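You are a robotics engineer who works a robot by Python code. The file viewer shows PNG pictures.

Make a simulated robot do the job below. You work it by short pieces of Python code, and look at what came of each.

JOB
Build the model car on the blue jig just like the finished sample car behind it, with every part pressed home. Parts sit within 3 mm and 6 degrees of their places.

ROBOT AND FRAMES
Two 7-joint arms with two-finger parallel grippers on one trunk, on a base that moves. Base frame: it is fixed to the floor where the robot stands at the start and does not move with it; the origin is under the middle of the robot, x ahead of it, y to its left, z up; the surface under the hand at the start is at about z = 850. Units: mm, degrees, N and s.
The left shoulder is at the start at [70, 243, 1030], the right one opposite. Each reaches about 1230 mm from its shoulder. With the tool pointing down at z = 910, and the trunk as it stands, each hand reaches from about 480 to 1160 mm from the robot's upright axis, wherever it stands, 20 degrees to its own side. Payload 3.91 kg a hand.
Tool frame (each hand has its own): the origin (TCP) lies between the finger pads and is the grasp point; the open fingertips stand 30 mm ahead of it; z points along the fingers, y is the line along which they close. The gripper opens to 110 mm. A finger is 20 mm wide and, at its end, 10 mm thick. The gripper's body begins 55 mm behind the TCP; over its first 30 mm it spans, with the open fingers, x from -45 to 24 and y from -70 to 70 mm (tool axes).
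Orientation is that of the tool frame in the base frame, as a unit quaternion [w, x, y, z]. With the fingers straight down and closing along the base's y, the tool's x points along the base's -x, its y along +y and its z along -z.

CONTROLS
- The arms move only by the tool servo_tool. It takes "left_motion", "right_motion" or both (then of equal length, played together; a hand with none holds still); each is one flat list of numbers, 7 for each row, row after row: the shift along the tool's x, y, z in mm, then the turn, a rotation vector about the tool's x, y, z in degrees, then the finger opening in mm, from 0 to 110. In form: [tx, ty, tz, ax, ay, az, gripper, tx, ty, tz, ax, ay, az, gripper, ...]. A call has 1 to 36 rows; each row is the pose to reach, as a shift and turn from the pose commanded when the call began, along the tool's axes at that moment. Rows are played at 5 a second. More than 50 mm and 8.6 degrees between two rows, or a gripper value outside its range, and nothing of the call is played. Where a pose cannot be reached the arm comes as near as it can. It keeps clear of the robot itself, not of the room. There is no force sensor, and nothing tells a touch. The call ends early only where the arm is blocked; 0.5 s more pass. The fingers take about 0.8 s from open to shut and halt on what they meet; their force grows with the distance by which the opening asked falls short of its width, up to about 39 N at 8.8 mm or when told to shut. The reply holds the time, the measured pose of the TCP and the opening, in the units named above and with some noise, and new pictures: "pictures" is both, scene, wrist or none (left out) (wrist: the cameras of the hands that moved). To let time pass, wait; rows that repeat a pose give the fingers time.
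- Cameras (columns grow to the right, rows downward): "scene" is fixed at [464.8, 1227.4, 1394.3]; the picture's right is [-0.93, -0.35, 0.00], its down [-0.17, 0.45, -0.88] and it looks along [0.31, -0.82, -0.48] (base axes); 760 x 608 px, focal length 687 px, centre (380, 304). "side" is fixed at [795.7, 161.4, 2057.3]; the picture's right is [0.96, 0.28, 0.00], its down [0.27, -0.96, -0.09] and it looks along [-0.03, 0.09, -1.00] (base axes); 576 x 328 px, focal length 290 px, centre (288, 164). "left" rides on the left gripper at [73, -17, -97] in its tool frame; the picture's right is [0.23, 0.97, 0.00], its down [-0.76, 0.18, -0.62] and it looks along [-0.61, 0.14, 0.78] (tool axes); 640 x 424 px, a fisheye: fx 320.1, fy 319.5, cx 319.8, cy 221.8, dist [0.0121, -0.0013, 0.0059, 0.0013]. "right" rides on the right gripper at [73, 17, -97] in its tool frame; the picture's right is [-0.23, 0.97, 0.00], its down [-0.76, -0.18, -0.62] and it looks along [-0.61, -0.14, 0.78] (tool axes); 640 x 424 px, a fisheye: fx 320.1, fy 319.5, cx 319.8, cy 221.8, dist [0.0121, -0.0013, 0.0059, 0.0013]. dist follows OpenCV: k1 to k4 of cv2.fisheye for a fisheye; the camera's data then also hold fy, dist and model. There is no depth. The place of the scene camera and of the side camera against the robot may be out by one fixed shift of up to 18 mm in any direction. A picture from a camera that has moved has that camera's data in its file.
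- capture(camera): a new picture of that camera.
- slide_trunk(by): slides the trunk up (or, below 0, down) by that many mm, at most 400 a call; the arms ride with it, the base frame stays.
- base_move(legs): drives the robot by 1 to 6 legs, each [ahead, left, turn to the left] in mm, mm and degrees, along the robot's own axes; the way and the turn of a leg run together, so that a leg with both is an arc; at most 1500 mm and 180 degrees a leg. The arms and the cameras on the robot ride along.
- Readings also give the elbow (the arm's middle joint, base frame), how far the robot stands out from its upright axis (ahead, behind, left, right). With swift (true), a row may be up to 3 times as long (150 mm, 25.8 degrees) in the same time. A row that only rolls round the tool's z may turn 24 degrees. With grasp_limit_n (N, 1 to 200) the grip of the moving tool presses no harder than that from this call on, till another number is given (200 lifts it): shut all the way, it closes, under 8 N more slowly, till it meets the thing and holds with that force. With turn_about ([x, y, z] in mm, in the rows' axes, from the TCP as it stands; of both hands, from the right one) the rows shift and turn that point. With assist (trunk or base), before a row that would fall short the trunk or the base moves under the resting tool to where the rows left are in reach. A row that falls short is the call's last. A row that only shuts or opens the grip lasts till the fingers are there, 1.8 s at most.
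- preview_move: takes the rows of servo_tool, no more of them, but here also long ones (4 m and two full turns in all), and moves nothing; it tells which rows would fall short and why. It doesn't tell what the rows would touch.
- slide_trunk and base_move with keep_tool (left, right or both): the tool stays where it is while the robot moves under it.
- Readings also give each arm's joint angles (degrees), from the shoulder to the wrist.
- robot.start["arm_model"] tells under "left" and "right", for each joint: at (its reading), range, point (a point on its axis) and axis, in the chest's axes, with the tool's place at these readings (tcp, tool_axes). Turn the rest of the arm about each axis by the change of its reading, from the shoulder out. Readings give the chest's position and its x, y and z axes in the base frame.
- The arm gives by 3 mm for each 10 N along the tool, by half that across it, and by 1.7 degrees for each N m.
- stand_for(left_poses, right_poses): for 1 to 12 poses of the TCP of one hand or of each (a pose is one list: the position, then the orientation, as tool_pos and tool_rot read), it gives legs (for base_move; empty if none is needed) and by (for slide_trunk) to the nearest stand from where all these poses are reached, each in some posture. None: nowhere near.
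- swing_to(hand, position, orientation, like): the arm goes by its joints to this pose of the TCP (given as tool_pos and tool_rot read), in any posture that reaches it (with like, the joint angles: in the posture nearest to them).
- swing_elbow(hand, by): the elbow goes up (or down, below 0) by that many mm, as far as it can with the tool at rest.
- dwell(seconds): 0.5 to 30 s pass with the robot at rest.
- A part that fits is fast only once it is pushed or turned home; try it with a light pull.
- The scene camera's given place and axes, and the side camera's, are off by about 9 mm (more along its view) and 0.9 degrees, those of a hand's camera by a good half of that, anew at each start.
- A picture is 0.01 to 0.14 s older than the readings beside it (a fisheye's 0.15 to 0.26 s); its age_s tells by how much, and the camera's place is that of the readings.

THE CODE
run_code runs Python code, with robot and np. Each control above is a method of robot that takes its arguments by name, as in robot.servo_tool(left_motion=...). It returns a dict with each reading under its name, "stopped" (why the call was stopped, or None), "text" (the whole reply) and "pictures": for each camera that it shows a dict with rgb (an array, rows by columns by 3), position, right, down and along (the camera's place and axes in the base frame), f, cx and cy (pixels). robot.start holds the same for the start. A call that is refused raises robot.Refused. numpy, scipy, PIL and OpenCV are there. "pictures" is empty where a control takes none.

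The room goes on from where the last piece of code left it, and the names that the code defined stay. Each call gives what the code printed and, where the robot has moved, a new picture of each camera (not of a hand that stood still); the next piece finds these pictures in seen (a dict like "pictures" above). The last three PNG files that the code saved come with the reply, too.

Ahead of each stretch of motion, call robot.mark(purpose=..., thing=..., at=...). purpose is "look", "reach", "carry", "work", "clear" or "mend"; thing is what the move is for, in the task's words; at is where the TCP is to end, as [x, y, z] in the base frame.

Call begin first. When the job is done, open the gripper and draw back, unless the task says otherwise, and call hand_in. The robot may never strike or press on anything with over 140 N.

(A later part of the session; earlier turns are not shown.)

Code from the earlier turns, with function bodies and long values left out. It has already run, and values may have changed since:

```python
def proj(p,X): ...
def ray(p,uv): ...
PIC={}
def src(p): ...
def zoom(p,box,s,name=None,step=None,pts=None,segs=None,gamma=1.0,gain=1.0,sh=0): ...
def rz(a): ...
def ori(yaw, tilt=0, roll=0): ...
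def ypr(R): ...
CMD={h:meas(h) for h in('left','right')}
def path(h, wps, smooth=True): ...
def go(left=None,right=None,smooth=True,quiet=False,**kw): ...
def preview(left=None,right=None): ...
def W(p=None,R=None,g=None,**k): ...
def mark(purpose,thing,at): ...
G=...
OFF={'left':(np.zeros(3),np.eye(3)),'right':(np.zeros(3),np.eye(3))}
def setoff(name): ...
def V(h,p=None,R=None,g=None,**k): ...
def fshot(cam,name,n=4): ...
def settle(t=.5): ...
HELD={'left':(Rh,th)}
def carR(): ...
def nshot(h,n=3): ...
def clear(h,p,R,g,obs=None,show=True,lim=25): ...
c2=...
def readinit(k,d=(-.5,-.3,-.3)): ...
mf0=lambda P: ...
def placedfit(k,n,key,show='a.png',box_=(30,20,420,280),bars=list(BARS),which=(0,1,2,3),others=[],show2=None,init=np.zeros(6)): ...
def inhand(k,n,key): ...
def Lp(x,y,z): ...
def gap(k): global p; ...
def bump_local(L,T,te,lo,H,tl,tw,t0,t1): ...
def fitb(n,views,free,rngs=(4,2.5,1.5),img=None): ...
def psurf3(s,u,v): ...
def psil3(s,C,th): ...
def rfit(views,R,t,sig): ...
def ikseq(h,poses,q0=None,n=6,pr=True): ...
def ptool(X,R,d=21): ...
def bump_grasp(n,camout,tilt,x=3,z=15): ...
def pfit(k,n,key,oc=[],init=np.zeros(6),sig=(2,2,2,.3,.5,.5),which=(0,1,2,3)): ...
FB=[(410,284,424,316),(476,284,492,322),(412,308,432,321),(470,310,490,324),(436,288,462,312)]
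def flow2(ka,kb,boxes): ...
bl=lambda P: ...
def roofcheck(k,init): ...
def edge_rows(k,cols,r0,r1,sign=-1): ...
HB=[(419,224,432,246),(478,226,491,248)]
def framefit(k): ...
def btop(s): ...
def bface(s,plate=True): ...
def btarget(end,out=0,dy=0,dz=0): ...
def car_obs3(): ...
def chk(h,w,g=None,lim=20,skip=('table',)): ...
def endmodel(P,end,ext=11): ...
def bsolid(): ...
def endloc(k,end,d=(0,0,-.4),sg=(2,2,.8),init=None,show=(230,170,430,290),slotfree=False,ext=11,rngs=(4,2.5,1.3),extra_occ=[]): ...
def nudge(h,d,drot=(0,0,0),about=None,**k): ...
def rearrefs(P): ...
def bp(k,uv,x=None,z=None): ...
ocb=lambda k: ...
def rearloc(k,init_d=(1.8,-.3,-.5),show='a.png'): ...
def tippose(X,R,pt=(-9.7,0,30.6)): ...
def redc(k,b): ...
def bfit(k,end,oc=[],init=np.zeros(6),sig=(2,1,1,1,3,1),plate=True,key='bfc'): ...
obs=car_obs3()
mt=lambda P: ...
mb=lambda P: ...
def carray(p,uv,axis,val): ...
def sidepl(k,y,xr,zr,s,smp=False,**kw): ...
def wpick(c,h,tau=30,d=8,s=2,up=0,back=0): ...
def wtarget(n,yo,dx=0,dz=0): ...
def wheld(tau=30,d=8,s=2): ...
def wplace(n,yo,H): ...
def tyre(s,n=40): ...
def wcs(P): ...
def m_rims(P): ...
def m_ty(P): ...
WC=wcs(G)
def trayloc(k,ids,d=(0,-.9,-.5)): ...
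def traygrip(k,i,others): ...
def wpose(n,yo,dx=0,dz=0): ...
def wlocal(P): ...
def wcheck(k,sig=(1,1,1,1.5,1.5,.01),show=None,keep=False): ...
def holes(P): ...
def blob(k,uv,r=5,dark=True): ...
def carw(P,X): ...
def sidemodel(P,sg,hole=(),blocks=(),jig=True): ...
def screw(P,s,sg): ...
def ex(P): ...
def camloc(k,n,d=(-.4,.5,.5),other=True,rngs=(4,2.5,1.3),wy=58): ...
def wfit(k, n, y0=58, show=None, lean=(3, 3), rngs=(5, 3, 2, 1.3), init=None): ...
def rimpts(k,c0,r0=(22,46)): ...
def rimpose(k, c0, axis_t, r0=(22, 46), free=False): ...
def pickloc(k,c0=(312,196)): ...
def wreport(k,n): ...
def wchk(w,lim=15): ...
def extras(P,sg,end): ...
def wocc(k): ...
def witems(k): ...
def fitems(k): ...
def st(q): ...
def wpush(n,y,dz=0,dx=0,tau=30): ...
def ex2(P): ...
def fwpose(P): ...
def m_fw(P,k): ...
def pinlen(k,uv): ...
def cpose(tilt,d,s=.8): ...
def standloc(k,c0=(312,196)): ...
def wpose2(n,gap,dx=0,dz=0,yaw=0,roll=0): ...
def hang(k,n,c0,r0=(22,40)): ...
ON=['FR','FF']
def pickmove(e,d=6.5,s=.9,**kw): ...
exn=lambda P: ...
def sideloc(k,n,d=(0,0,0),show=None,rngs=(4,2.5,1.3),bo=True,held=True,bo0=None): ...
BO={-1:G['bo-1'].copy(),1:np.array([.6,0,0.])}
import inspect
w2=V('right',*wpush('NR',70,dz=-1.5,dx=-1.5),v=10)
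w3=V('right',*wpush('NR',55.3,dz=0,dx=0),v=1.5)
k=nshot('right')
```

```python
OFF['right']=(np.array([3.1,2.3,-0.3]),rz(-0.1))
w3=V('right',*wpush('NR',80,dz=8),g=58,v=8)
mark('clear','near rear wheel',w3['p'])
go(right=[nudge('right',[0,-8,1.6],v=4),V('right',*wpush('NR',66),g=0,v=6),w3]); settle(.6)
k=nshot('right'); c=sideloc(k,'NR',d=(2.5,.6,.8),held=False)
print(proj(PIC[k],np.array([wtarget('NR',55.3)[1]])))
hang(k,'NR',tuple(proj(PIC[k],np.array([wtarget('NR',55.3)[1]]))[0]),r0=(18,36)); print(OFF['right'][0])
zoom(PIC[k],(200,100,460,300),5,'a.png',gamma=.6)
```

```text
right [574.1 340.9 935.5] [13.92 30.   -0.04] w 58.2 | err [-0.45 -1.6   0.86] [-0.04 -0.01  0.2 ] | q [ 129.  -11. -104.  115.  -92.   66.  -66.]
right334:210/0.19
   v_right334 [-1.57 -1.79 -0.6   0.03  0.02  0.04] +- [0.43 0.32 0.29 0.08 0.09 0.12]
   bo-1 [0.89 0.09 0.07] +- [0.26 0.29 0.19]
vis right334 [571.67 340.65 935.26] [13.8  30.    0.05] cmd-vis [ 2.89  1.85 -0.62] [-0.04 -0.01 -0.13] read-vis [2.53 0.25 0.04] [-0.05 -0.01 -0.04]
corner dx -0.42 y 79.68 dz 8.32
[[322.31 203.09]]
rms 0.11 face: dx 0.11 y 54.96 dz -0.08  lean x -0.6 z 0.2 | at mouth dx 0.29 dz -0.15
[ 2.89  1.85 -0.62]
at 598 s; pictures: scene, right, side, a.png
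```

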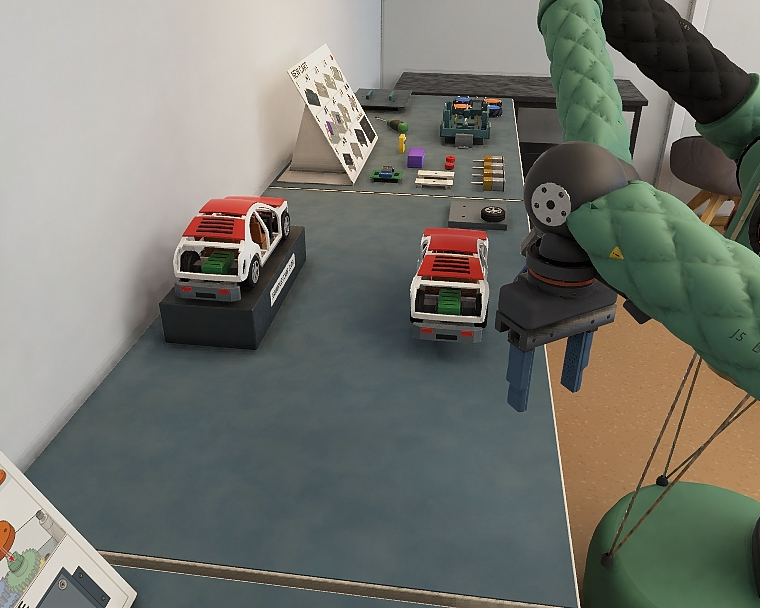

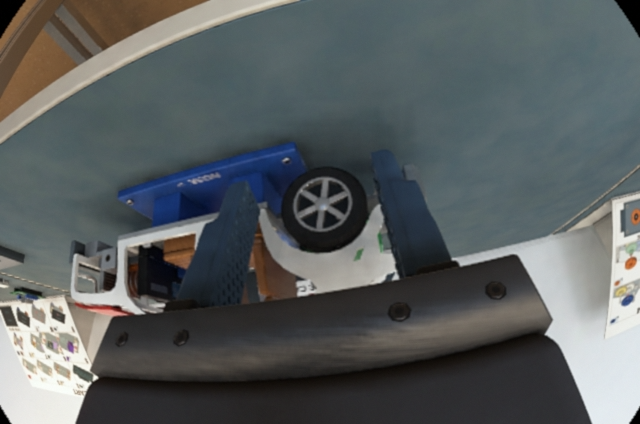

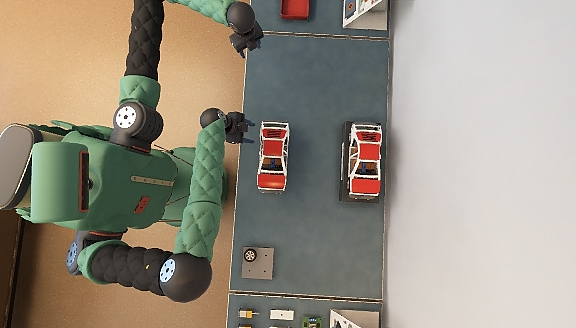

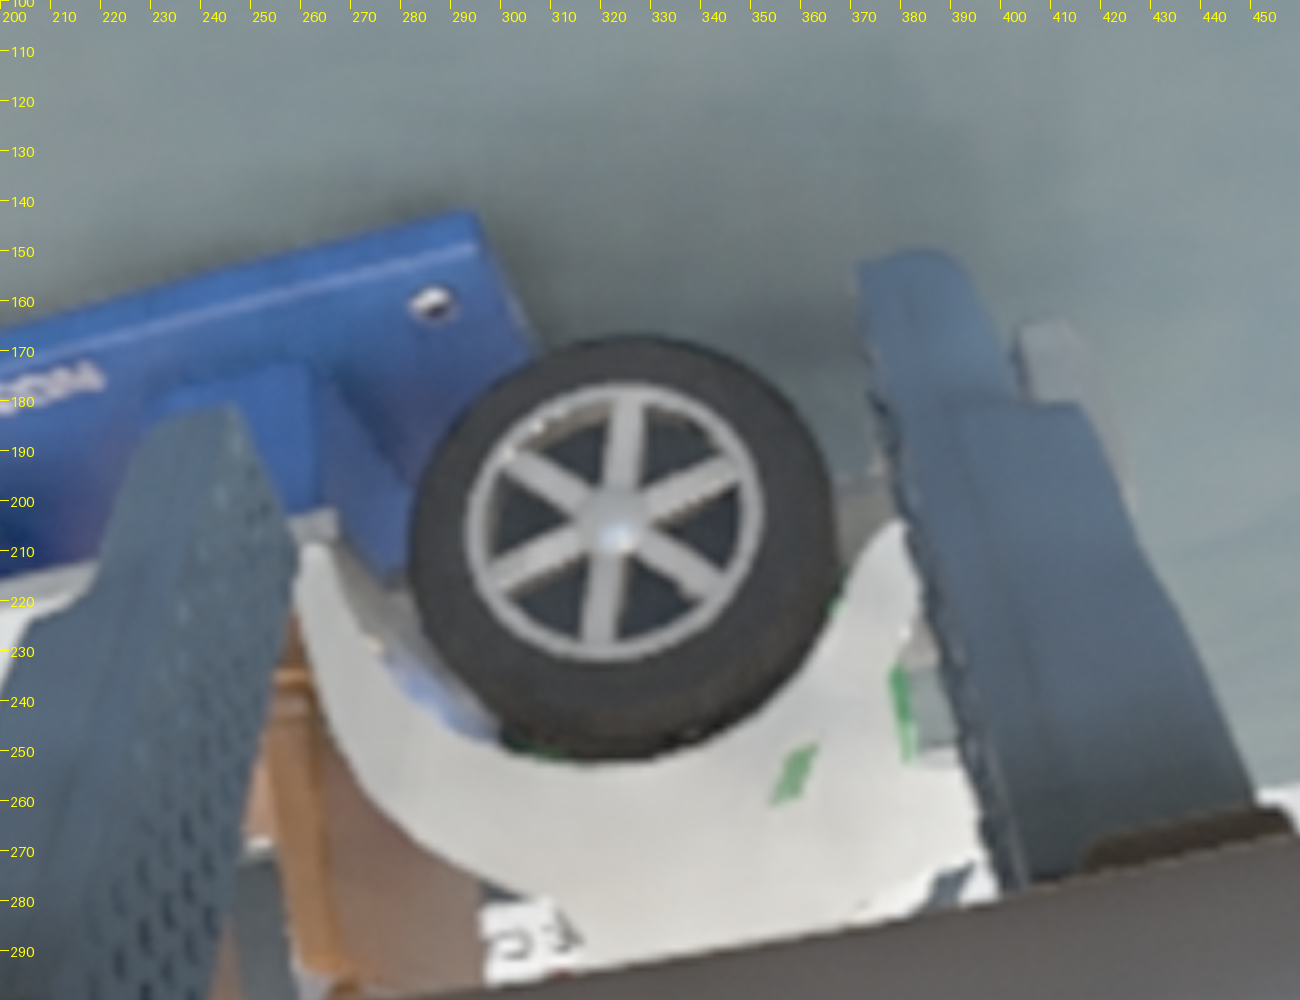

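```python
ON.append('NR')
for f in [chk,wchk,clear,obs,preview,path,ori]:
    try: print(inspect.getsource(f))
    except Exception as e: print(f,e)
print(wpick(WC[1],58.25,up=17,s=.8)[0], ypr(wpick(WC[1],58.25,up=17,s=.8)[1]))
```

```text
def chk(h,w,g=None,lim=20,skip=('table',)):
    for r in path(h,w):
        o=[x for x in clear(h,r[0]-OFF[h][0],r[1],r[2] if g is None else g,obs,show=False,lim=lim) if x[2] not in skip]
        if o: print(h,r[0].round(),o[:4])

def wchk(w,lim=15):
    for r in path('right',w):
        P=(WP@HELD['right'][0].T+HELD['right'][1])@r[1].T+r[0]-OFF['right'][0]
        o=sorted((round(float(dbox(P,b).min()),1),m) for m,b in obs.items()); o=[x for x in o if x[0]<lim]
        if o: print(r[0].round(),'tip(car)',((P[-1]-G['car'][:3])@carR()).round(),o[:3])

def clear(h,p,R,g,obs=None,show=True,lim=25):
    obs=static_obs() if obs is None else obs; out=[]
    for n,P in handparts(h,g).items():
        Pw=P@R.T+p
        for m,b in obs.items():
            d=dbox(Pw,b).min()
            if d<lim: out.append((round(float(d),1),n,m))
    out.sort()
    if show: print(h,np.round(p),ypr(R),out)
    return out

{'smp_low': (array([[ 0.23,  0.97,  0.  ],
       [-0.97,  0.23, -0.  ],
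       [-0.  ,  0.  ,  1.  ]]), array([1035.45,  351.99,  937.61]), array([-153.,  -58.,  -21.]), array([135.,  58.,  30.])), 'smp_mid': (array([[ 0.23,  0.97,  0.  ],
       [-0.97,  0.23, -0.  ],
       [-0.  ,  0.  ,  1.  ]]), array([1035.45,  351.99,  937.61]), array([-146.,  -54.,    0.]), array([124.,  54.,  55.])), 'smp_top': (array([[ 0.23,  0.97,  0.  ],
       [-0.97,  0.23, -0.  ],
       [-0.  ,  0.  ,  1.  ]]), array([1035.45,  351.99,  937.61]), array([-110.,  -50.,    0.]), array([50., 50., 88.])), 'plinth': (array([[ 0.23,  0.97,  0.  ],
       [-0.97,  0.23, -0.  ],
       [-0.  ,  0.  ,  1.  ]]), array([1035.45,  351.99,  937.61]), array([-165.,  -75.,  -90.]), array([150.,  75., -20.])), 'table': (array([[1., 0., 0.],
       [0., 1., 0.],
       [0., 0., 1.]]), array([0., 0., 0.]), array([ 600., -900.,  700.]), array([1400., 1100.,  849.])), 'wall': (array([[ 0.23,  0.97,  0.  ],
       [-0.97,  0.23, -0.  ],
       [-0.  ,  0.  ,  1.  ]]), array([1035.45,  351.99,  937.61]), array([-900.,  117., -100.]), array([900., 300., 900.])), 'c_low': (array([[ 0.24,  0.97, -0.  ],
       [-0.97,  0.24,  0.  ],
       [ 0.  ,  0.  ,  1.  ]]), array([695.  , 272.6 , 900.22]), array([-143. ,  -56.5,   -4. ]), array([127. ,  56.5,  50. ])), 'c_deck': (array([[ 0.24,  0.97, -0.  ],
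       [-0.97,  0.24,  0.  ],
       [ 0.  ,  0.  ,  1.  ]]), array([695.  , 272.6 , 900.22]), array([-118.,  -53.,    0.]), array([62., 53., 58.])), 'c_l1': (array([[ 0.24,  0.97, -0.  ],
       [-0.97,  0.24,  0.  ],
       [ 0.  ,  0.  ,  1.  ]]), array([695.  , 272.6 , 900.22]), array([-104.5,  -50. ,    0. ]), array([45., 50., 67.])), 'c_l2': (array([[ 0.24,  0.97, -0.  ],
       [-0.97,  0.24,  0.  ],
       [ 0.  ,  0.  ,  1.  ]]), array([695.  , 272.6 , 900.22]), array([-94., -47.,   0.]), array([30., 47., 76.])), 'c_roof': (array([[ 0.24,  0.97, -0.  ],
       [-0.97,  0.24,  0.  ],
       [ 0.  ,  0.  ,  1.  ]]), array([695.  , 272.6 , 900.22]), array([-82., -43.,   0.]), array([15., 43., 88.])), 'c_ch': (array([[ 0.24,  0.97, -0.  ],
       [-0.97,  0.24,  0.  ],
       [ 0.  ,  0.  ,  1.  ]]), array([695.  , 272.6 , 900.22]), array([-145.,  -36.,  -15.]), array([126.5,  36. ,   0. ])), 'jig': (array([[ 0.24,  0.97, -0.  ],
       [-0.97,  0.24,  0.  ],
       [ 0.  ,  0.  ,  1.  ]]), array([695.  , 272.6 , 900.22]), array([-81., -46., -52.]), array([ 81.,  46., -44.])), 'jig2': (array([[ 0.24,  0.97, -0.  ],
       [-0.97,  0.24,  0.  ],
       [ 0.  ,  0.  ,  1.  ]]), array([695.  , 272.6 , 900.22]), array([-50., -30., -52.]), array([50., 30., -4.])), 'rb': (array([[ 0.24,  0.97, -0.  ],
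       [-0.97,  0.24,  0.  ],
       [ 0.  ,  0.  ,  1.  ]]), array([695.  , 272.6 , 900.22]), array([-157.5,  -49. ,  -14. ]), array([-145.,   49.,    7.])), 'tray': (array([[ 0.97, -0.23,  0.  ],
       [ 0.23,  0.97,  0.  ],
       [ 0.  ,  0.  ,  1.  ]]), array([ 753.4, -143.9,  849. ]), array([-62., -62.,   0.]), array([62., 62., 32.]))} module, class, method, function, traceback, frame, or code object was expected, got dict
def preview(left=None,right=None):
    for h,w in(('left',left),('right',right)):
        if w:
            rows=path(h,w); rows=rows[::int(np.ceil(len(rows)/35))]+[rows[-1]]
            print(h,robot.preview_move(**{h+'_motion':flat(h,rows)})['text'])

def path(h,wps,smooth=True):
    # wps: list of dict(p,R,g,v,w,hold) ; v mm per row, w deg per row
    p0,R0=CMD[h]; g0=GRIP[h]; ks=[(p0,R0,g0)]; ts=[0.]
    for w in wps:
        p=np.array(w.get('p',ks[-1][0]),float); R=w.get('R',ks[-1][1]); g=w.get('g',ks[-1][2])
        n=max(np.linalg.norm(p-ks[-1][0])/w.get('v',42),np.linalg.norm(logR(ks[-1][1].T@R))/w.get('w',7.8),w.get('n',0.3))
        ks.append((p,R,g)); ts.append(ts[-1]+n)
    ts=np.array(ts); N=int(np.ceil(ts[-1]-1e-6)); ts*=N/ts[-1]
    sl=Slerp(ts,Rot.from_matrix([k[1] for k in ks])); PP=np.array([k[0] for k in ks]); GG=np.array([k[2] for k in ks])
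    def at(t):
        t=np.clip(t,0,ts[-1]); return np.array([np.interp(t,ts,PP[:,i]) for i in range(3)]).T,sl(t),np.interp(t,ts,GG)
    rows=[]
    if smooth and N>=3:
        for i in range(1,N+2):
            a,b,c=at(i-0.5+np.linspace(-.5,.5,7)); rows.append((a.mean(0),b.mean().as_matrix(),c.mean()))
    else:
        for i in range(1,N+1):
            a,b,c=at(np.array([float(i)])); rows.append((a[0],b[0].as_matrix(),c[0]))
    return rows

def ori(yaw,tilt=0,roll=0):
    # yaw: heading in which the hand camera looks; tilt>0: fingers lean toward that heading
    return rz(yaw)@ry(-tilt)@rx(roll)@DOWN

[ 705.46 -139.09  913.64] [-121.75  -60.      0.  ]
at 598 s; pictures: none, as the robot has not moved
```

```python
OFF['right']=(np.array([.6,1.2,-2.2]),np.eye(3))
pk,Rk=wpick(WC[1],58.25,up=17,s=.8)
wps=[W((566,310,960),ori(8,24),v=30),W((600,130,1000),ori(-35,0)),W((675,-40,995),ori(-80,-30)),V('right',pk+[0,0,35],Rk),V('right',pk,Rk,g=58,v=18)]
chk('right',wps,lim=22); preview(right=wps); print(len(path('right',wps)))
```

```text
right [ 706. -138.  920.] [(16.9, 'fing', 'tray')]
right [ 706. -138.  911.] [(8.3, 'fing', 'tray'), (21.7, 'body', 'tray')]
right every row is in reach
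25
at 598 s; pictures: scene, side
```

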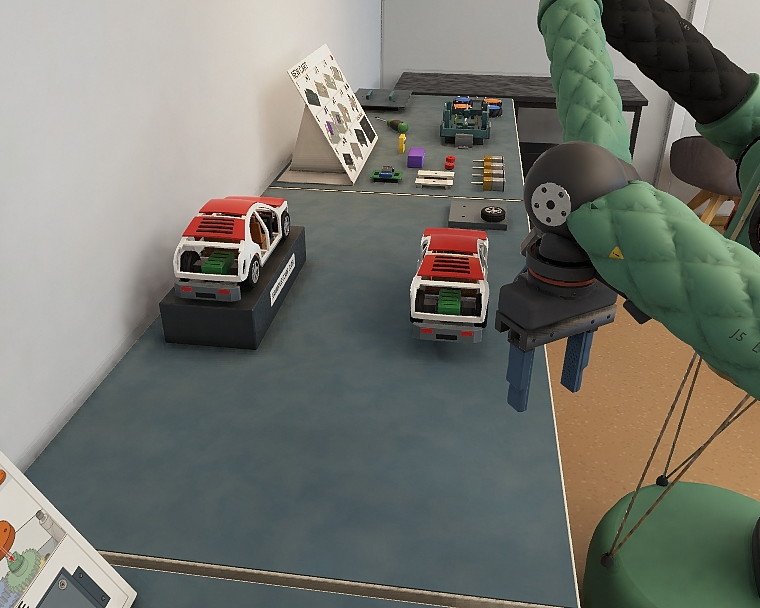

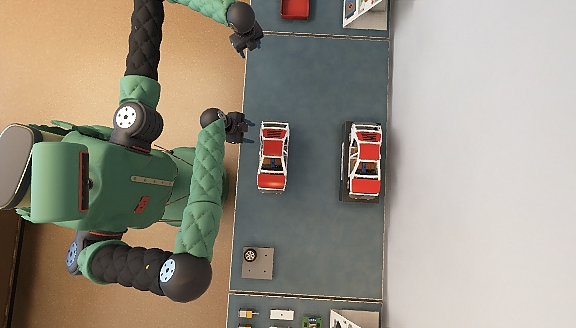

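```python
mark('reach','near front wheel',pk)
go(right=wps); settle(.6)
k=nshot('right'); Rw,c,e=pickloc(k,(322,211)); print(c,e)
zoom(PIC[k],(200,100,460,300),4,'a.png',gamma=.6)
```

```text
right [ 704.5 -139.4  914.6] [-121.24  -60.02    0.53] w 58.2 | err [-1.56 -1.51  3.16] [-0.12 -0.24  0.05] | q [ 112.   68. -118.  141. -121.   23.   35.]
rim rms 0.09 centre [-19.61  -0.12  35.36] lean [0. 0.]
corner: s 1.13 lat 0.43 d -10.80
[-19.61  -0.12  35.36] [ 1.13  0.43 10.8 ]
at 604 s; pictures: scene, right, side, a.png
```

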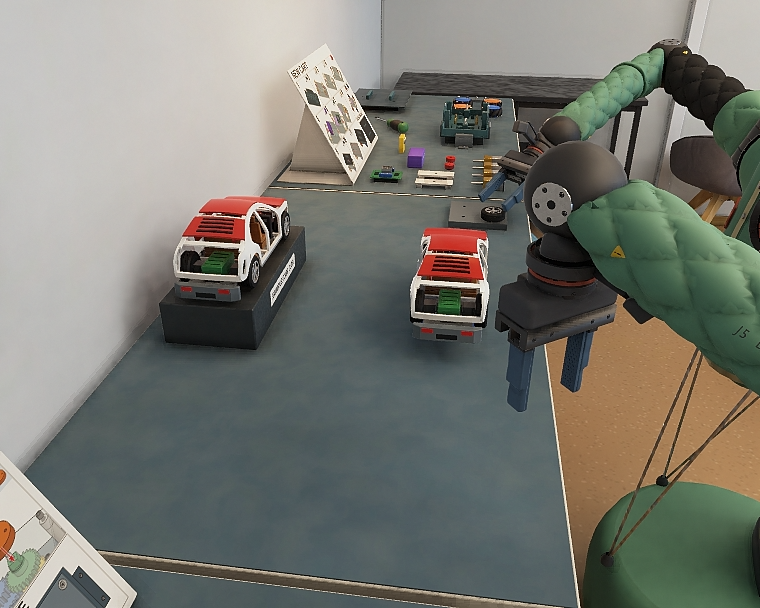

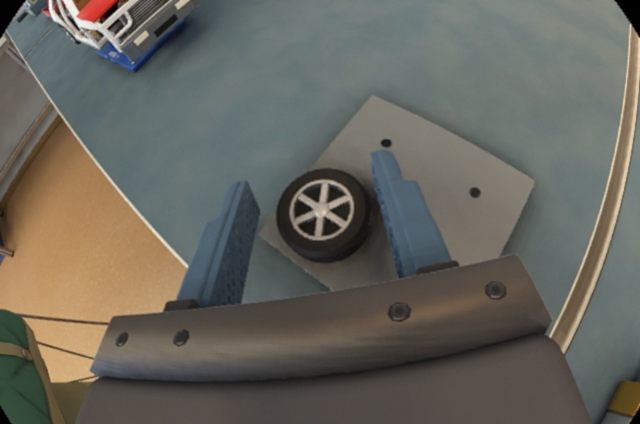

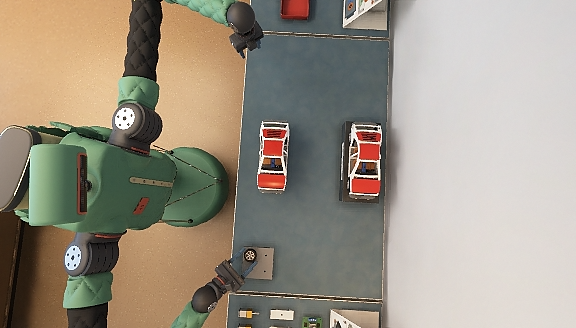

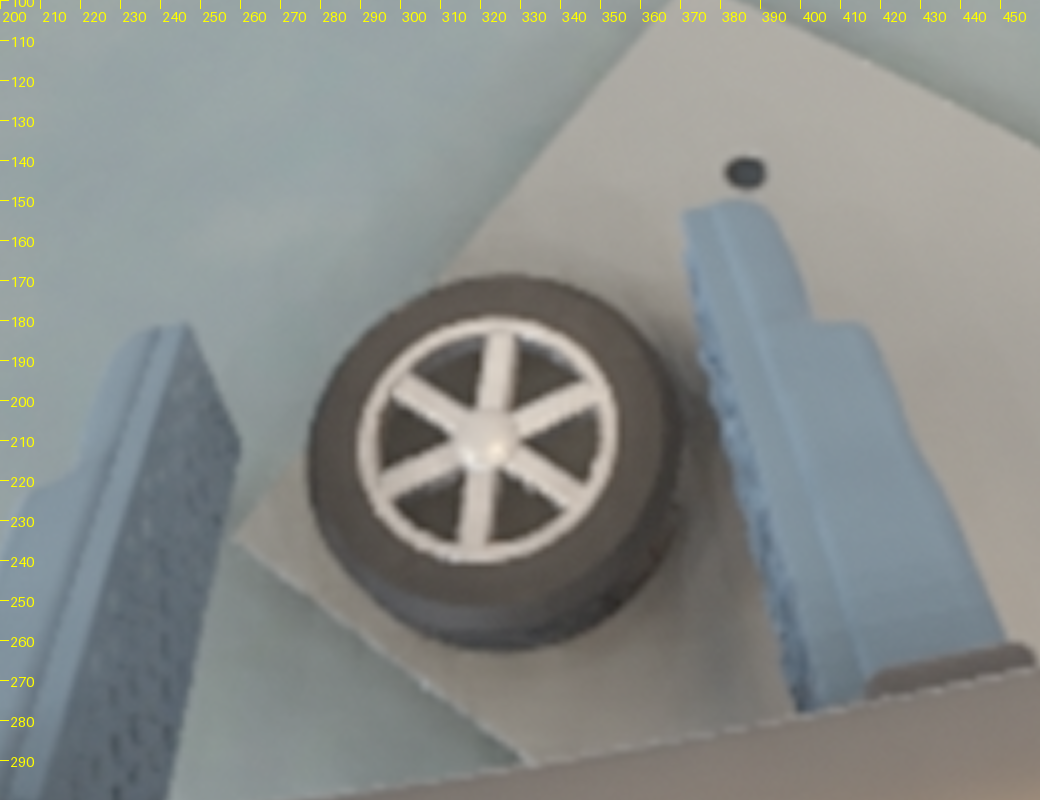

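```python
go(right=[pickmove(e,v=7)]); settle()
k=nshot('right'); Rw,c,e=pickloc(k); print(c,e)
```

```text
right [ 706.3 -139.5  896.4] [-121.37  -59.82    0.62] w 58.2 | err [ 0.   -1.2   2.26] [-0.32 -0.17 -0.15] | q [ 111.   68. -119.  141. -124.   22.   36.]
rim rms 0.11 centre [-3.77 -1.42 26.5 ] lean [-0. -0.]
corner: s 0.81 lat -0.97 d 7.33
[-3.77 -1.42 26.5 ] [ 0.81 -0.97 -7.33]
at 606 s; pictures: scene, right, side
```

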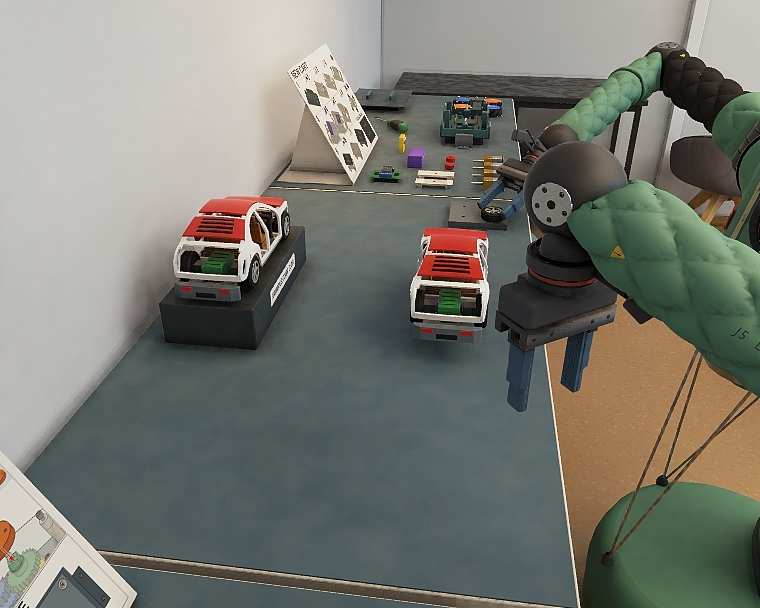

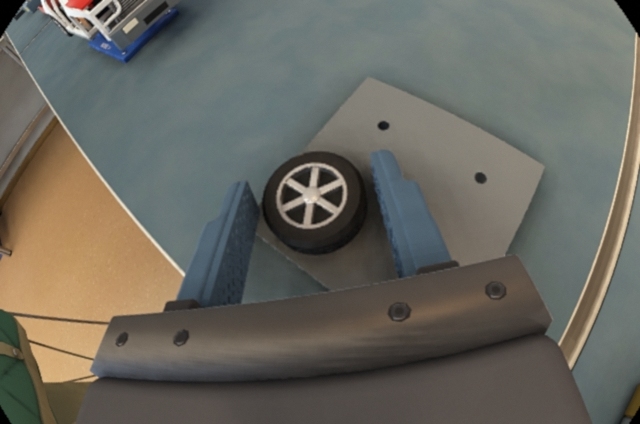

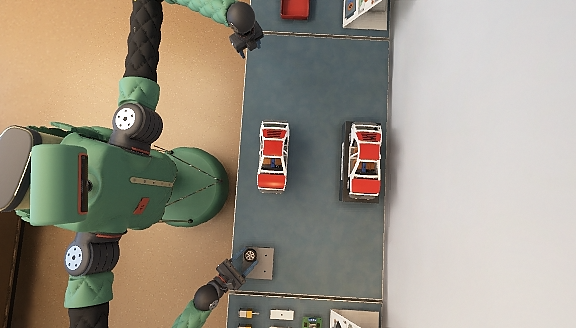

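```python
p0,R0=CMD['right']; pn=p0+rz(58.25)@[0,0.8,0]
go(right=[W(pn,g=52,n=2),W(g=0,n=1),W(g=0,n=3)],smooth=False,grasp_limit_n=25); settle()
k=nshot('right'); Rw,c,e=pickloc(k); print(c,e); HELD['right']=(Rw,c)
```

```text
right [ 703.8 -138.8  895.6] [-122.01  -60.02   -0.09] w 49.8 | err [-1.82 -0.92  1.46] [ 0.04  0.03 -0.18] | q [ 111.   68. -118.  141. -124.   22.   37.]
rim rms 0.12 centre [-3.67 -0.46 26.11] lean [-0.  0.]
corner: s 1.13 lat 0.05 d 7.62
[-3.67 -0.46 26.11] [ 1.13  0.05 -7.62]
at 608 s; pictures: scene, right, side
```

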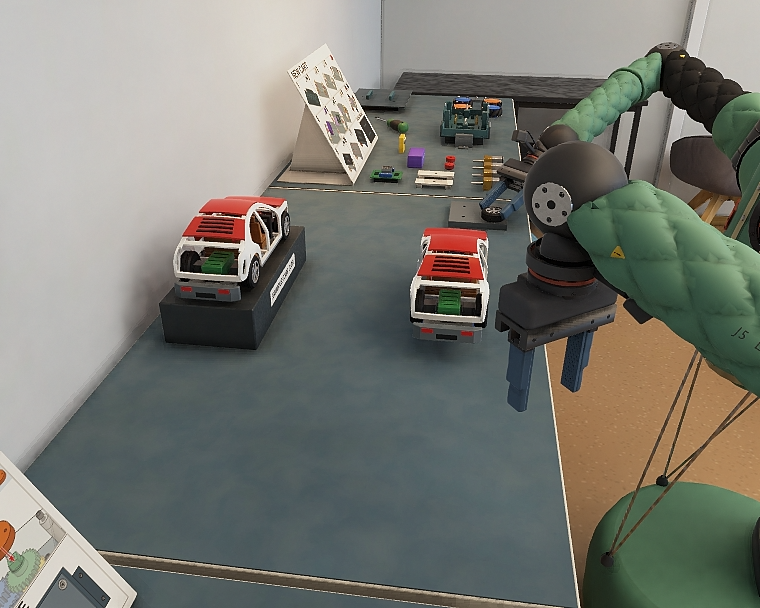

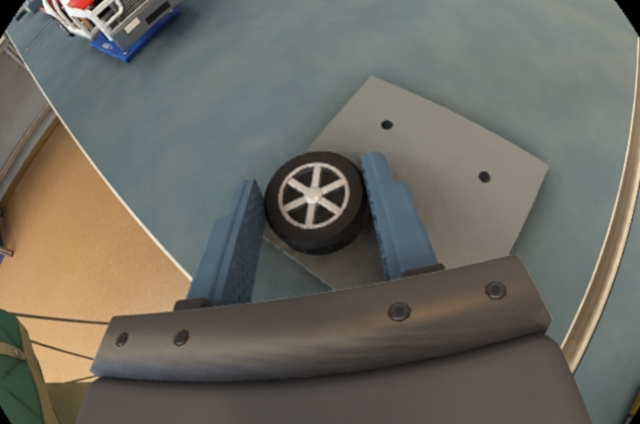

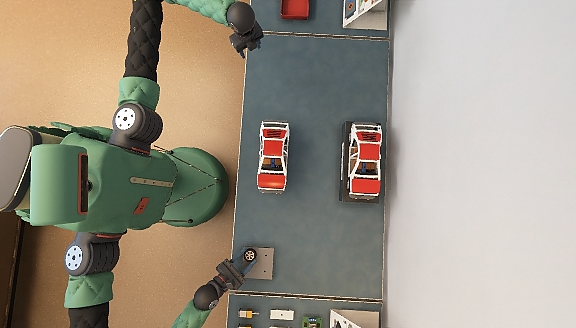

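```python
p0,R0=CMD['right']
OFF['right']=(np.array([3.0,2.2,-0.3]),rz(-0.1))
pa,Ra=wpose2('NF',27,0,0,0,-25); print(pa,ypr(Ra))
wps=[W(p0+[0,0,22],v=7),W(p0+[-3,3,55],v=22),W((675,-30,985),ori(-78,-27)),W((610,70,975),ori(-35,5,8)),V('right',wpose2('NF',55,0,10,0,-25)[0],Ra,v=30),V('right',pa,Ra,v=14)]
chk('right',wps,g=50,lim=20); wchk(wps,lim=22); preview(right=wps); print(len(path('right',wps)))
q=ikseq('right',[(w['p'],w.get('R',R0)) for w in wps]+[wpose2('NF',-7,0,0,0,-25)])
```

```text
[606.87 168.64 923.72] [ 27.52  26.95 -28.42]
right [ 706. -138.  898.] [(-7.4, 'fing', 'tray'), (8.2, 'body', 'tray')]
right [ 706. -138.  905.] [(-0.5, 'fing', 'tray'), (13.8, 'body', 'tray')]
right [ 706. -138.  912.] [(6.5, 'fing', 'tray')]
right [ 705. -137.  924.] [(18.8, 'fing', 'tray')]
[ 706. -138.  898.] tip(car) [388. -77. -48.] [(-15.2, 'tray'), (3.3, 'table')]
[ 706. -138.  905.] tip(car) [388. -77. -41.] [(-15.6, 'tray'), (10.2, 'table')]
[ 706. -138.  912.] tip(car) [388. -77. -34.] [(-14.8, 'tray'), (17.2, 'table')]
[ 705. -137.  924.] tip(car) [387. -77. -22.] [(-2.5, 'tray')]
[ 703. -134.  944.] tip(car) [384. -79.  -2.] [(17.6, 'tray')]
[604. 169. 926.] tip(car) [ 89. -71.   7.] [(14.8, 'c_low')]
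[610. 171. 923.] tip(car) [ 89. -65.   5.] [(8.3, 'c_low')]
right every row is in reach
30
right [ 706. -138.  916.] [-122.  -60.    0.] q [  51.   64.  -49.  140. -110.   47.   15.] err 0.0 0.0
right [ 703. -135.  949.] [-122.  -60.    0.] q [  59.   64.  -53.  140. -107.   47.   17.] err 0.0 0.0
right [675. -30. 985.] [-78. -27.   0.] q [ 99.  45. -84. 127. -68.  70. -21.] err 0.0 0.0
right [610.  70. 975.] [-35.   5.   8.] q [116.  24. -97. 130. -78.  77. -41.] err 0.0 0.0
right [583. 164. 933.] [ 27.  27. -28.] q [ 127.   -2. -106.  126.  -90.   87.  -77.] err 0.0 0.0
right [610. 171. 923.] [ 27.  27. -28.] q [ 125.   -2. -108.  124.  -92.   87.  -79.] err 0.0 0.0
right [640. 177. 924.] [ 28.  27. -28.] q [ 124.   -1. -109.  121.  -94.   87.  -82.] err 0.0 0.0
at 608 s; pictures: scene, side
```

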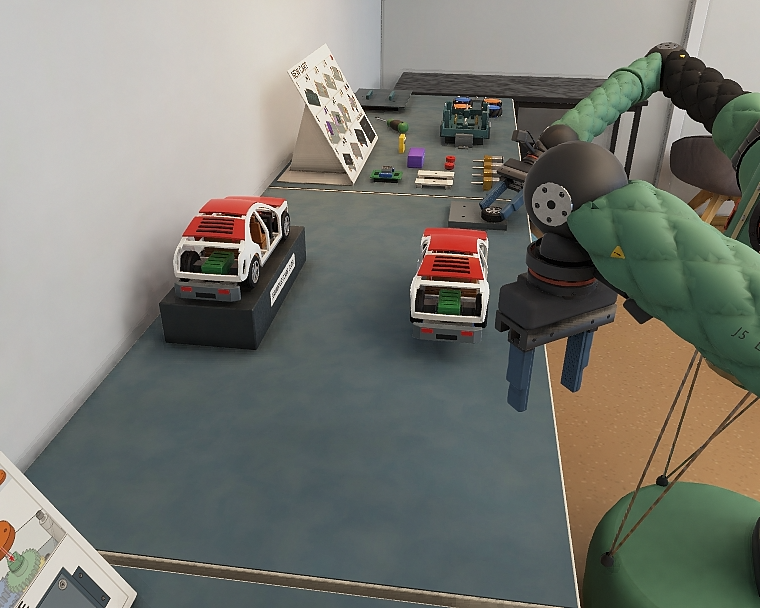

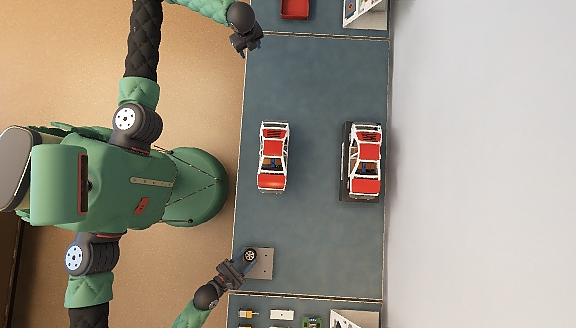

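```python
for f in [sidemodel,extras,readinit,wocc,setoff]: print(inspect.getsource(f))
print(BO)
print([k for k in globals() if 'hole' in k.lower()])
for gap,dz in[(27,0),(27,40),(40,50),(40,66),(27,66),(20,60)]:
    p,R=wpose2('NF',gap,0,dz,0,-25); cam=p+R@[73,17,-97]; h=wtarget('NF',37.74)[1]
    Rp=R@HELD['right'][0]; cw=p+R@HELD['right'][1]
    d=(h-cam); d/=np.linalg.norm(d); t=((cw-Rp[:,2]*8)-cam); print(gap,dz,'cam(car)',((cam-G['car'][:3])@carR()).round(),'miss of wheel centre',np.linalg.norm(t-d*(t@d)).round(1))
```

```text
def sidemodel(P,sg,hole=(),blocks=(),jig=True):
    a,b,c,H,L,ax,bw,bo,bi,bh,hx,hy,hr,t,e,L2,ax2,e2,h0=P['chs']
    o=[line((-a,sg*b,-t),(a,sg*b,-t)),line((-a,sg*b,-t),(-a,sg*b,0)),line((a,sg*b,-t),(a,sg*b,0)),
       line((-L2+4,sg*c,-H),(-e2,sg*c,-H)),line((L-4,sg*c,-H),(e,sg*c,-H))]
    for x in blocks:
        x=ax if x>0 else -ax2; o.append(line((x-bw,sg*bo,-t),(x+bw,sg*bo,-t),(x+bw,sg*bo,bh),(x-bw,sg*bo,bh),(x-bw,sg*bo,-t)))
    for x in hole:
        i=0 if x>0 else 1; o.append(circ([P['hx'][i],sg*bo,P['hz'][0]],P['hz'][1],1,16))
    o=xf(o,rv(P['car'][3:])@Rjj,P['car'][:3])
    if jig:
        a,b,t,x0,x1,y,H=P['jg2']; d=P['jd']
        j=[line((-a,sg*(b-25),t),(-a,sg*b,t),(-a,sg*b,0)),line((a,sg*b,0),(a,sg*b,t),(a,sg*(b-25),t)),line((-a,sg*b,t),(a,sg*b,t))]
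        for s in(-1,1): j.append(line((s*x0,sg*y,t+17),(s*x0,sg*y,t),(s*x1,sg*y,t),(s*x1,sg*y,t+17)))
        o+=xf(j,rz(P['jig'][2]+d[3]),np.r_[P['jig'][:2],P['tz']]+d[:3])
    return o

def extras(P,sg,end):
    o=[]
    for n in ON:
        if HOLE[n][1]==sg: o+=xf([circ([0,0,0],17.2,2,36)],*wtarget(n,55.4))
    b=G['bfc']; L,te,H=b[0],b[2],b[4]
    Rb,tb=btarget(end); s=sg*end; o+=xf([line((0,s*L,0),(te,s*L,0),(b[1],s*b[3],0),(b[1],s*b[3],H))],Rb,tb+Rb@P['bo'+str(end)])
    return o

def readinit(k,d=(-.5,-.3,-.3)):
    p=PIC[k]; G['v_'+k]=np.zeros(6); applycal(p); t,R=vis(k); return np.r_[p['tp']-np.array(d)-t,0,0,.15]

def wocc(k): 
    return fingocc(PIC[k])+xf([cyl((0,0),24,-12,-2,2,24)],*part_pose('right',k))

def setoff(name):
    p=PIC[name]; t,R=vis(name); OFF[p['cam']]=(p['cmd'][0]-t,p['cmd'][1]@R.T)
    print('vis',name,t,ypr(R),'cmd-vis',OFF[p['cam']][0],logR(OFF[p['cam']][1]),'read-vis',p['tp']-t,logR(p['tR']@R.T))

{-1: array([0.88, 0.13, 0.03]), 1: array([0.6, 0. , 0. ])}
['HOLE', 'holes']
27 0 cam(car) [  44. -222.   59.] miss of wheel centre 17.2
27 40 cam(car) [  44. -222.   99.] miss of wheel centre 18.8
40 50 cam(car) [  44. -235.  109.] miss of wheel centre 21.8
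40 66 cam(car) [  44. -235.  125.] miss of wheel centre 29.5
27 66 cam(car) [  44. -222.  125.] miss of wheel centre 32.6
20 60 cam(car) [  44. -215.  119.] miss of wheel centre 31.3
at 608 s; pictures: none, as the robot has not moved
```

```python
pb,Rb_=wpose2('NF',30,0,62,0,-25)
wps=[W(p0+[0,0,22],v=7),W(p0+[-3,3,55],v=22),W((675,-30,990),ori(-78,-27)),W((615,80,1000),ori(-30,6,-5)),V('right',pb,Rb_,v=30)]
chk('right',wps[2:],g=50,lim=20) if False else None
print([ (r[0].round(),) for r in path('right',wps)][-3:]); wchk(wps,lim=22)
mark('carry','near front wheel',wpose2('NF',-7,0,0,0,-25)[0])
go(right=wps); settle(.6)
k=nshot('right'); sideloc(k,'NF',d=(2.5,1,.8),show=(150,90,520,330))
```

```text
[(array([609., 152., 988.]),), (array([607., 164., 986.]),), (array([607., 170., 985.]),)]
[ 706. -138.  898.] tip(car) [388. -77. -48.] [(-15.2, 'tray'), (3.3, 'table')]
[ 706. -138.  905.] tip(car) [388. -77. -41.] [(-15.6, 'tray'), (10.2, 'table')]
[ 706. -138.  911.] tip(car) [388. -77. -34.] [(-14.9, 'tray'), (17.1, 'table')]
[ 705. -137.  923.] tip(car) [387. -77. -22.] [(-3.0, 'tray')]
[ 703. -135.  944.] tip(car) [384. -78.  -2.] [(17.1, 'tray')]
[607. 164. 986.] tip(car) [ 97. -70.  67.] [(21.3, 'c_low')]
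[607. 170. 985.] tip(car) [ 89. -68.  67.] [(20.3, 'c_low')]
right [605.9 169.7 985.8] [ 27.54  27.14 -28.58] w 49.8 | err [-1.02 -0.45  0.38] [-0.04 -0.23  0.05] | q [ 135.   -0. -106.  125.  -85.   83.  -82.]
right338:255/0.19
   v_right338 [ 0.39 -1.57 -3.19 -0.05 -0.01  0.19] +- [0.34 0.31 0.21 0.08 0.08 0.11]
   bo1 [ 0.48  0.02 -0.03] +- [0.25 0.28 0.2 ]
vis right338 [605.79 169.34 984.43] [ 27.68  27.29 -28.45] cmd-vis [1.13 0.8  0.99] [-0.13  0.31 -0.26] read-vis [-0.09  0.56  1.17] [-0.1  -0.02 -0.03]
face y 94.86 | tip gap 27.72 dx -1.05 dz 60.97 | axis lean x 0.16 z -0.33 deg
at 615 s; pictures: scene, right, side, a.png
```

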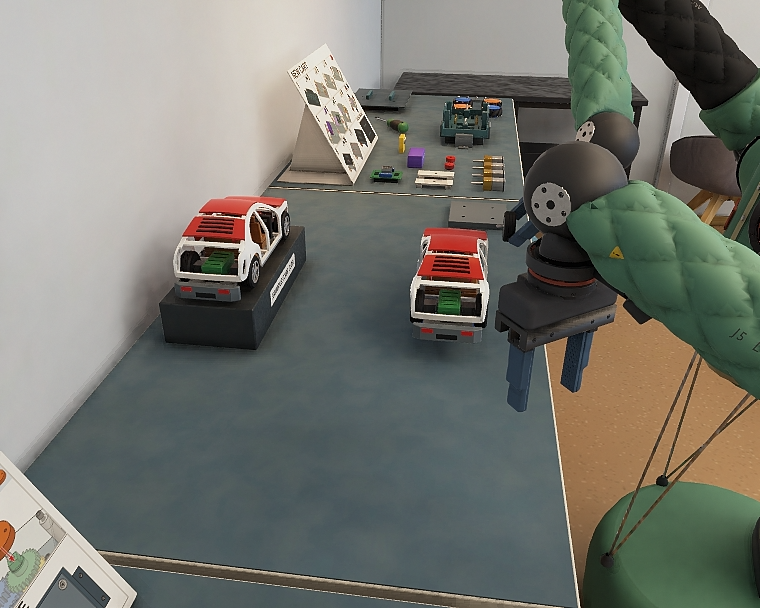

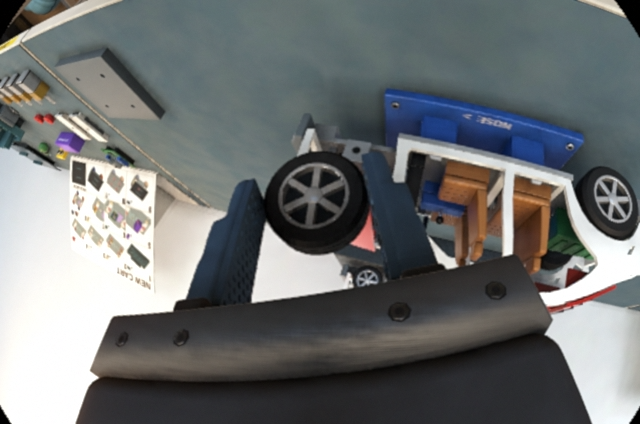

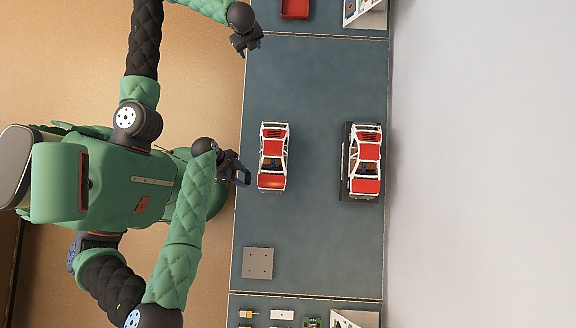

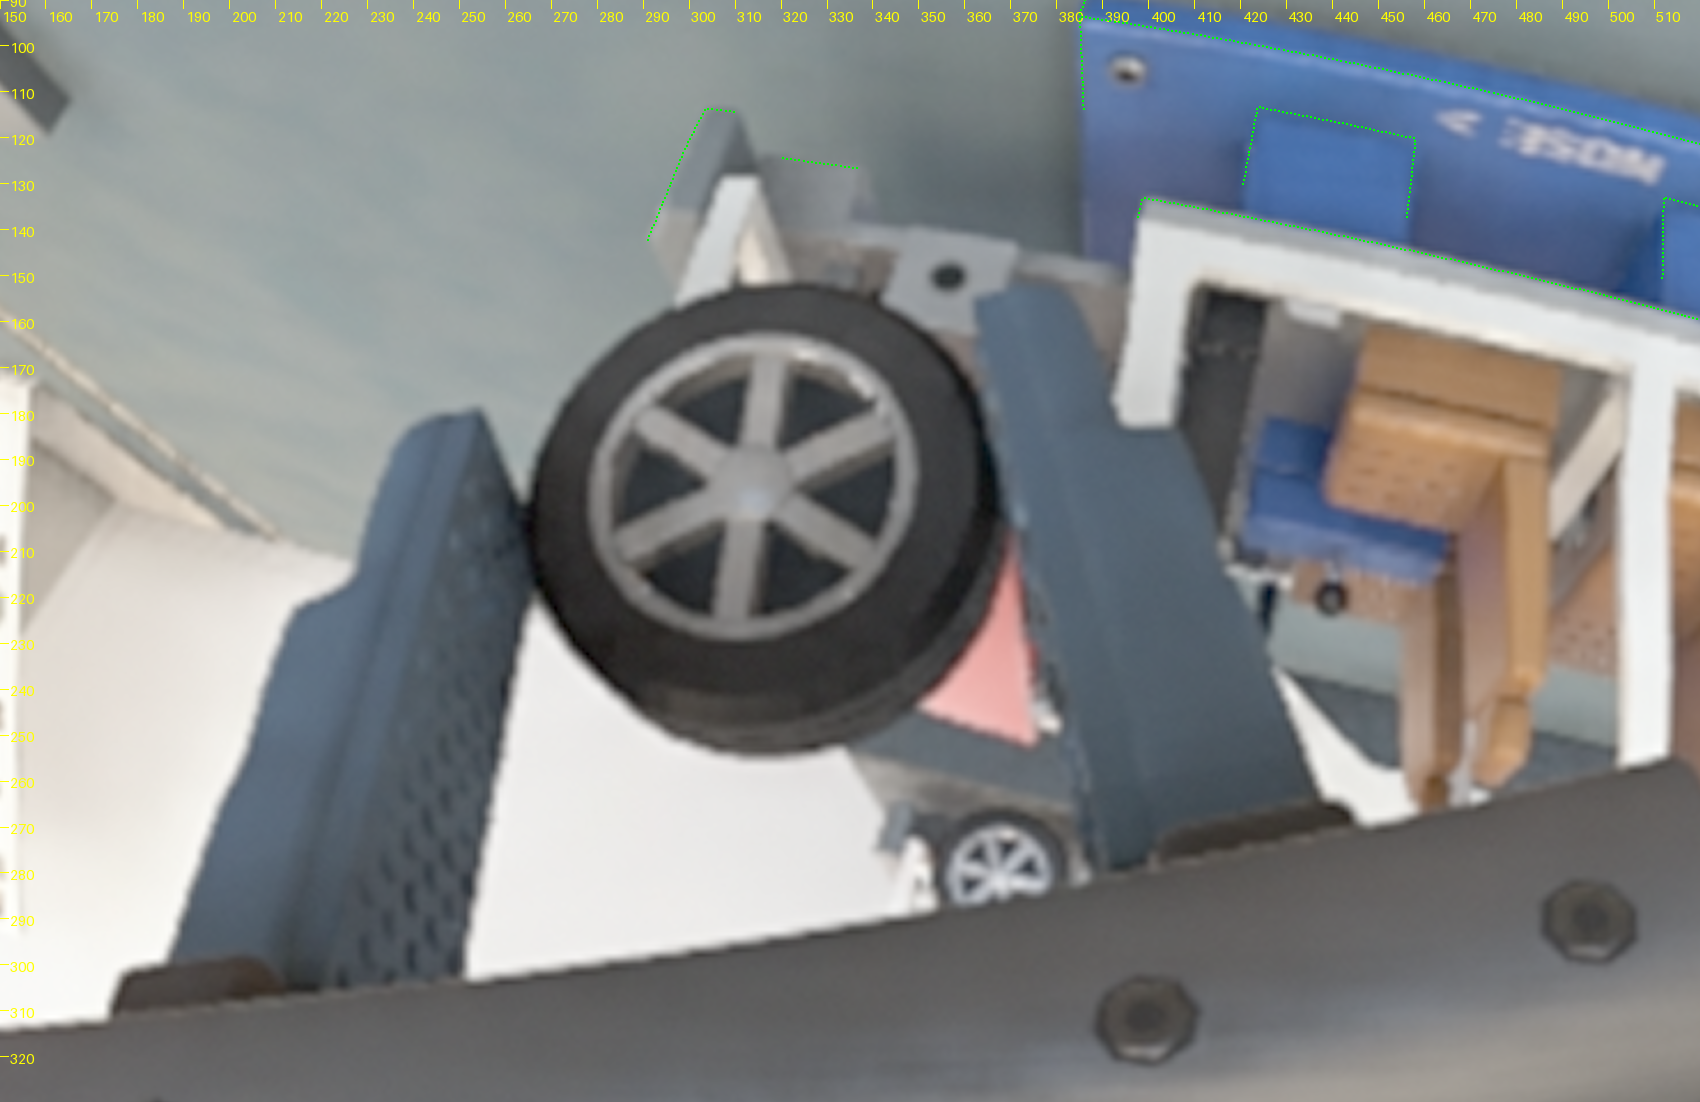

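```python
p=PIC[k]; a=src(p).mean(2); x0,y0=356,150
sub=a[y0-5:y0+5,x0-6:x0+7]; bg=np.median(np.r_[sub[0],sub[-1],sub[:,0],sub[:,-1]]); wgt=np.clip(bg-sub-0.15*(bg-sub.min()),0,None)
yy,xx=np.mgrid[y0-5:y0+5,x0-6:x0+7]; u=(wgt*xx).sum()/wgt.sum()+.5; v=(wgt*yy).sum()/wgt.sum()+.5
h=wtarget('NF',37.74,dz=.1)[1]; print((u,v),proj(p,np.array([h])))
D=ray(p,np.array([[u,v]]))[0]; o=p['position']; nn=carR()[:,1]; X=o+D*((h-o)@nn)/(D@nn); print('hole-model (car)',(X-h)@carR())
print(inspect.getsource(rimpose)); 
c2=rimpose(k,(314,196),HELD['right'][0][:,2]); print(c2,HELD['right'][1])
print(G['bo1'],G['bo-1'])
zoom(p,(325,125,390,175),18,'a.png',gamma=.6,pts=list(proj(p,np.array([h])))+[(u,v)])
```

```text
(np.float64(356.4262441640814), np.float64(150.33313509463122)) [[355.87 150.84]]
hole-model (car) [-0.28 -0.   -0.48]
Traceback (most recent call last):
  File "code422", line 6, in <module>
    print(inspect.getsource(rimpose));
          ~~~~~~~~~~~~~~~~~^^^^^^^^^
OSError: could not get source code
at 615 s; pictures: none, as the robot has not moved
```

```python
c2=rimpose(k,(314,196),HELD['right'][0][:,2]); print(c2,HELD['right'][1])
print(G['bo1'],G['bo-1'])
zoom(p,(325,125,390,175),18,'a.png',gamma=.6,pts=list(proj(p,np.array([h])))+[(u,v)])
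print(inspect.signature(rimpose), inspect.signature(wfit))
kk=[q for q in PIC if q.startswith('right')][-2]; print(kk)
flow2(kk,k,[(280,165,345,230)])
```

```text
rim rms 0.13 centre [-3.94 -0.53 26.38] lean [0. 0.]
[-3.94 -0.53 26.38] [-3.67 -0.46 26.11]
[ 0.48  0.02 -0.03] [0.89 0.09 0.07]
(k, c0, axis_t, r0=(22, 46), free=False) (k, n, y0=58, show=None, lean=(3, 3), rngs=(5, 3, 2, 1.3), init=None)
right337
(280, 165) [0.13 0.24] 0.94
at 615 s; pictures: a.png
```

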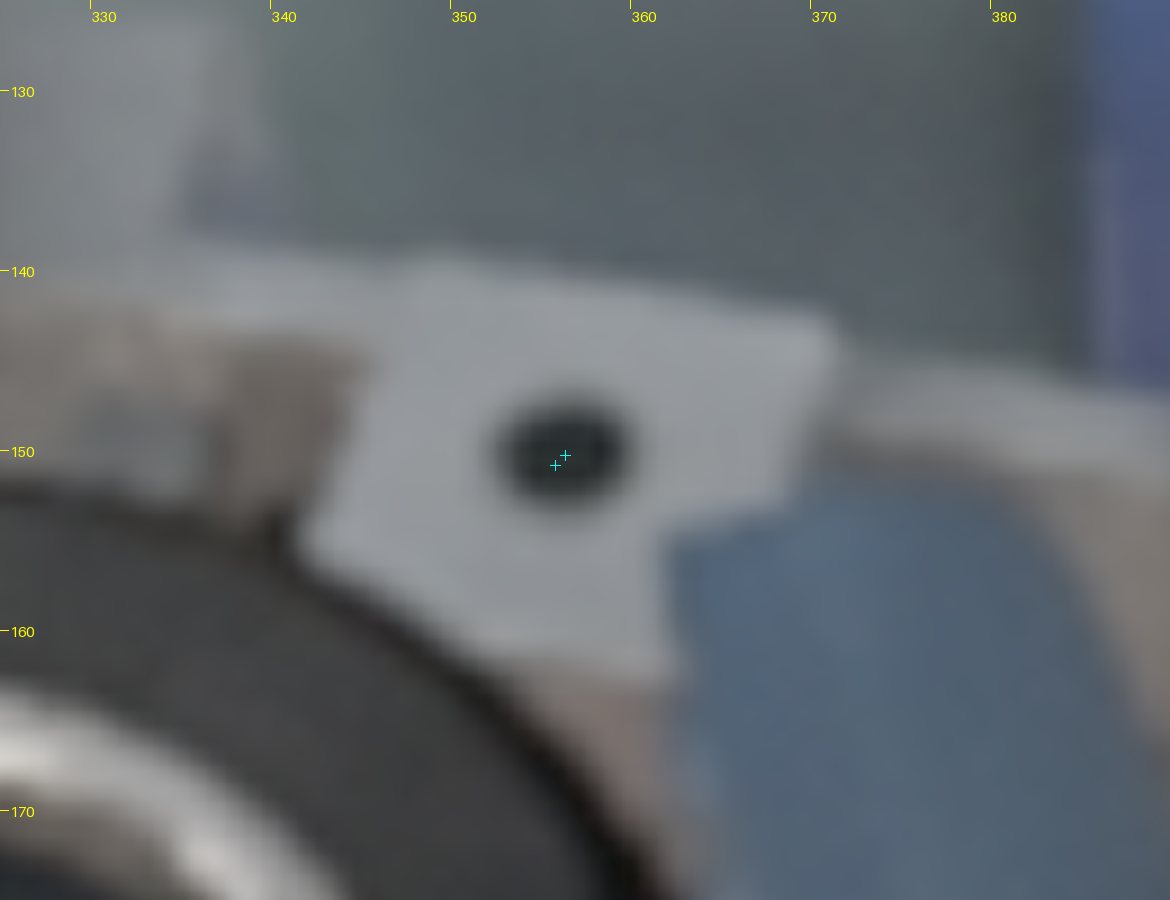

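```python
OFF['right']=(np.array([1.4,1.0,-0.3]),OFF['right'][1])
wps=[V('right',*wpose2('NF',27,-.2,6,0,-25),v=22),V('right',*wpose2('NF',22,-.2,-.2,0,-25),v=10),V('right',*wpose2('NF',9,-.2,-.2,0,-25),v=7)]
wchk(wps,lim=8)
go(right=wps); settle(.6)
k=nshot('right'); e=sideloc(k,'NF',d=(0,.6,1.1),show=(200,90,560,330)); st(k)
```

```text
[611. 171. 926.] tip(car) [ 89. -62.   7.] [(5.3, 'c_low')]
[617. 172. 923.] tip(car) [ 89. -56.   4.] [(-0.5, 'c_low')]
[623. 173. 923.] tip(car) [ 89. -50.   4.] [(-6.6, 'c_low')]
[626. 174. 923.] tip(car) [ 89. -47.   4.] [(-8.4, 'c_low'), (7.4, 'c_deck')]
right [624.3 173.7 924.3] [ 27.53  26.4  -28.49] w 49.8 | err [-1.4  -0.43  1.07] [-0.17  0.15  0.25] | q [ 131.   -3. -111.  124.  -90.   81.  -80.]
right339:175/0.23
   v_right339 [ 0.81 -1.64 -2.58 -0.01 -0.07  0.19] +- [0.38 0.25 0.19 0.08 0.09 0.13]
   bo1 [ 0.4   0.08 -0.04] +- [0.26 0.29 0.2 ]
vis right339 [624.1  174.45 922.61] [ 27.64  26.63 -28.41] cmd-vis [ 1.6  -0.32  0.62] [ 0.    0.01 -0.39] read-vis [ 0.5  -1.05  1.69] [-0.17  0.17 -0.15]
face y 76.10 | tip gap 8.96 dx -1.62 dz -1.37 | axis lean x 0.14 z 0.32 deg
right339 [ 79.56 -92.01  24.1 ] [ 78.42 -92.25  22.4 ] [ 79.12 -90.77  23.03] [-0.19 -0.13  0.25]
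at 617 s; pictures: scene, right, side, a.png
```

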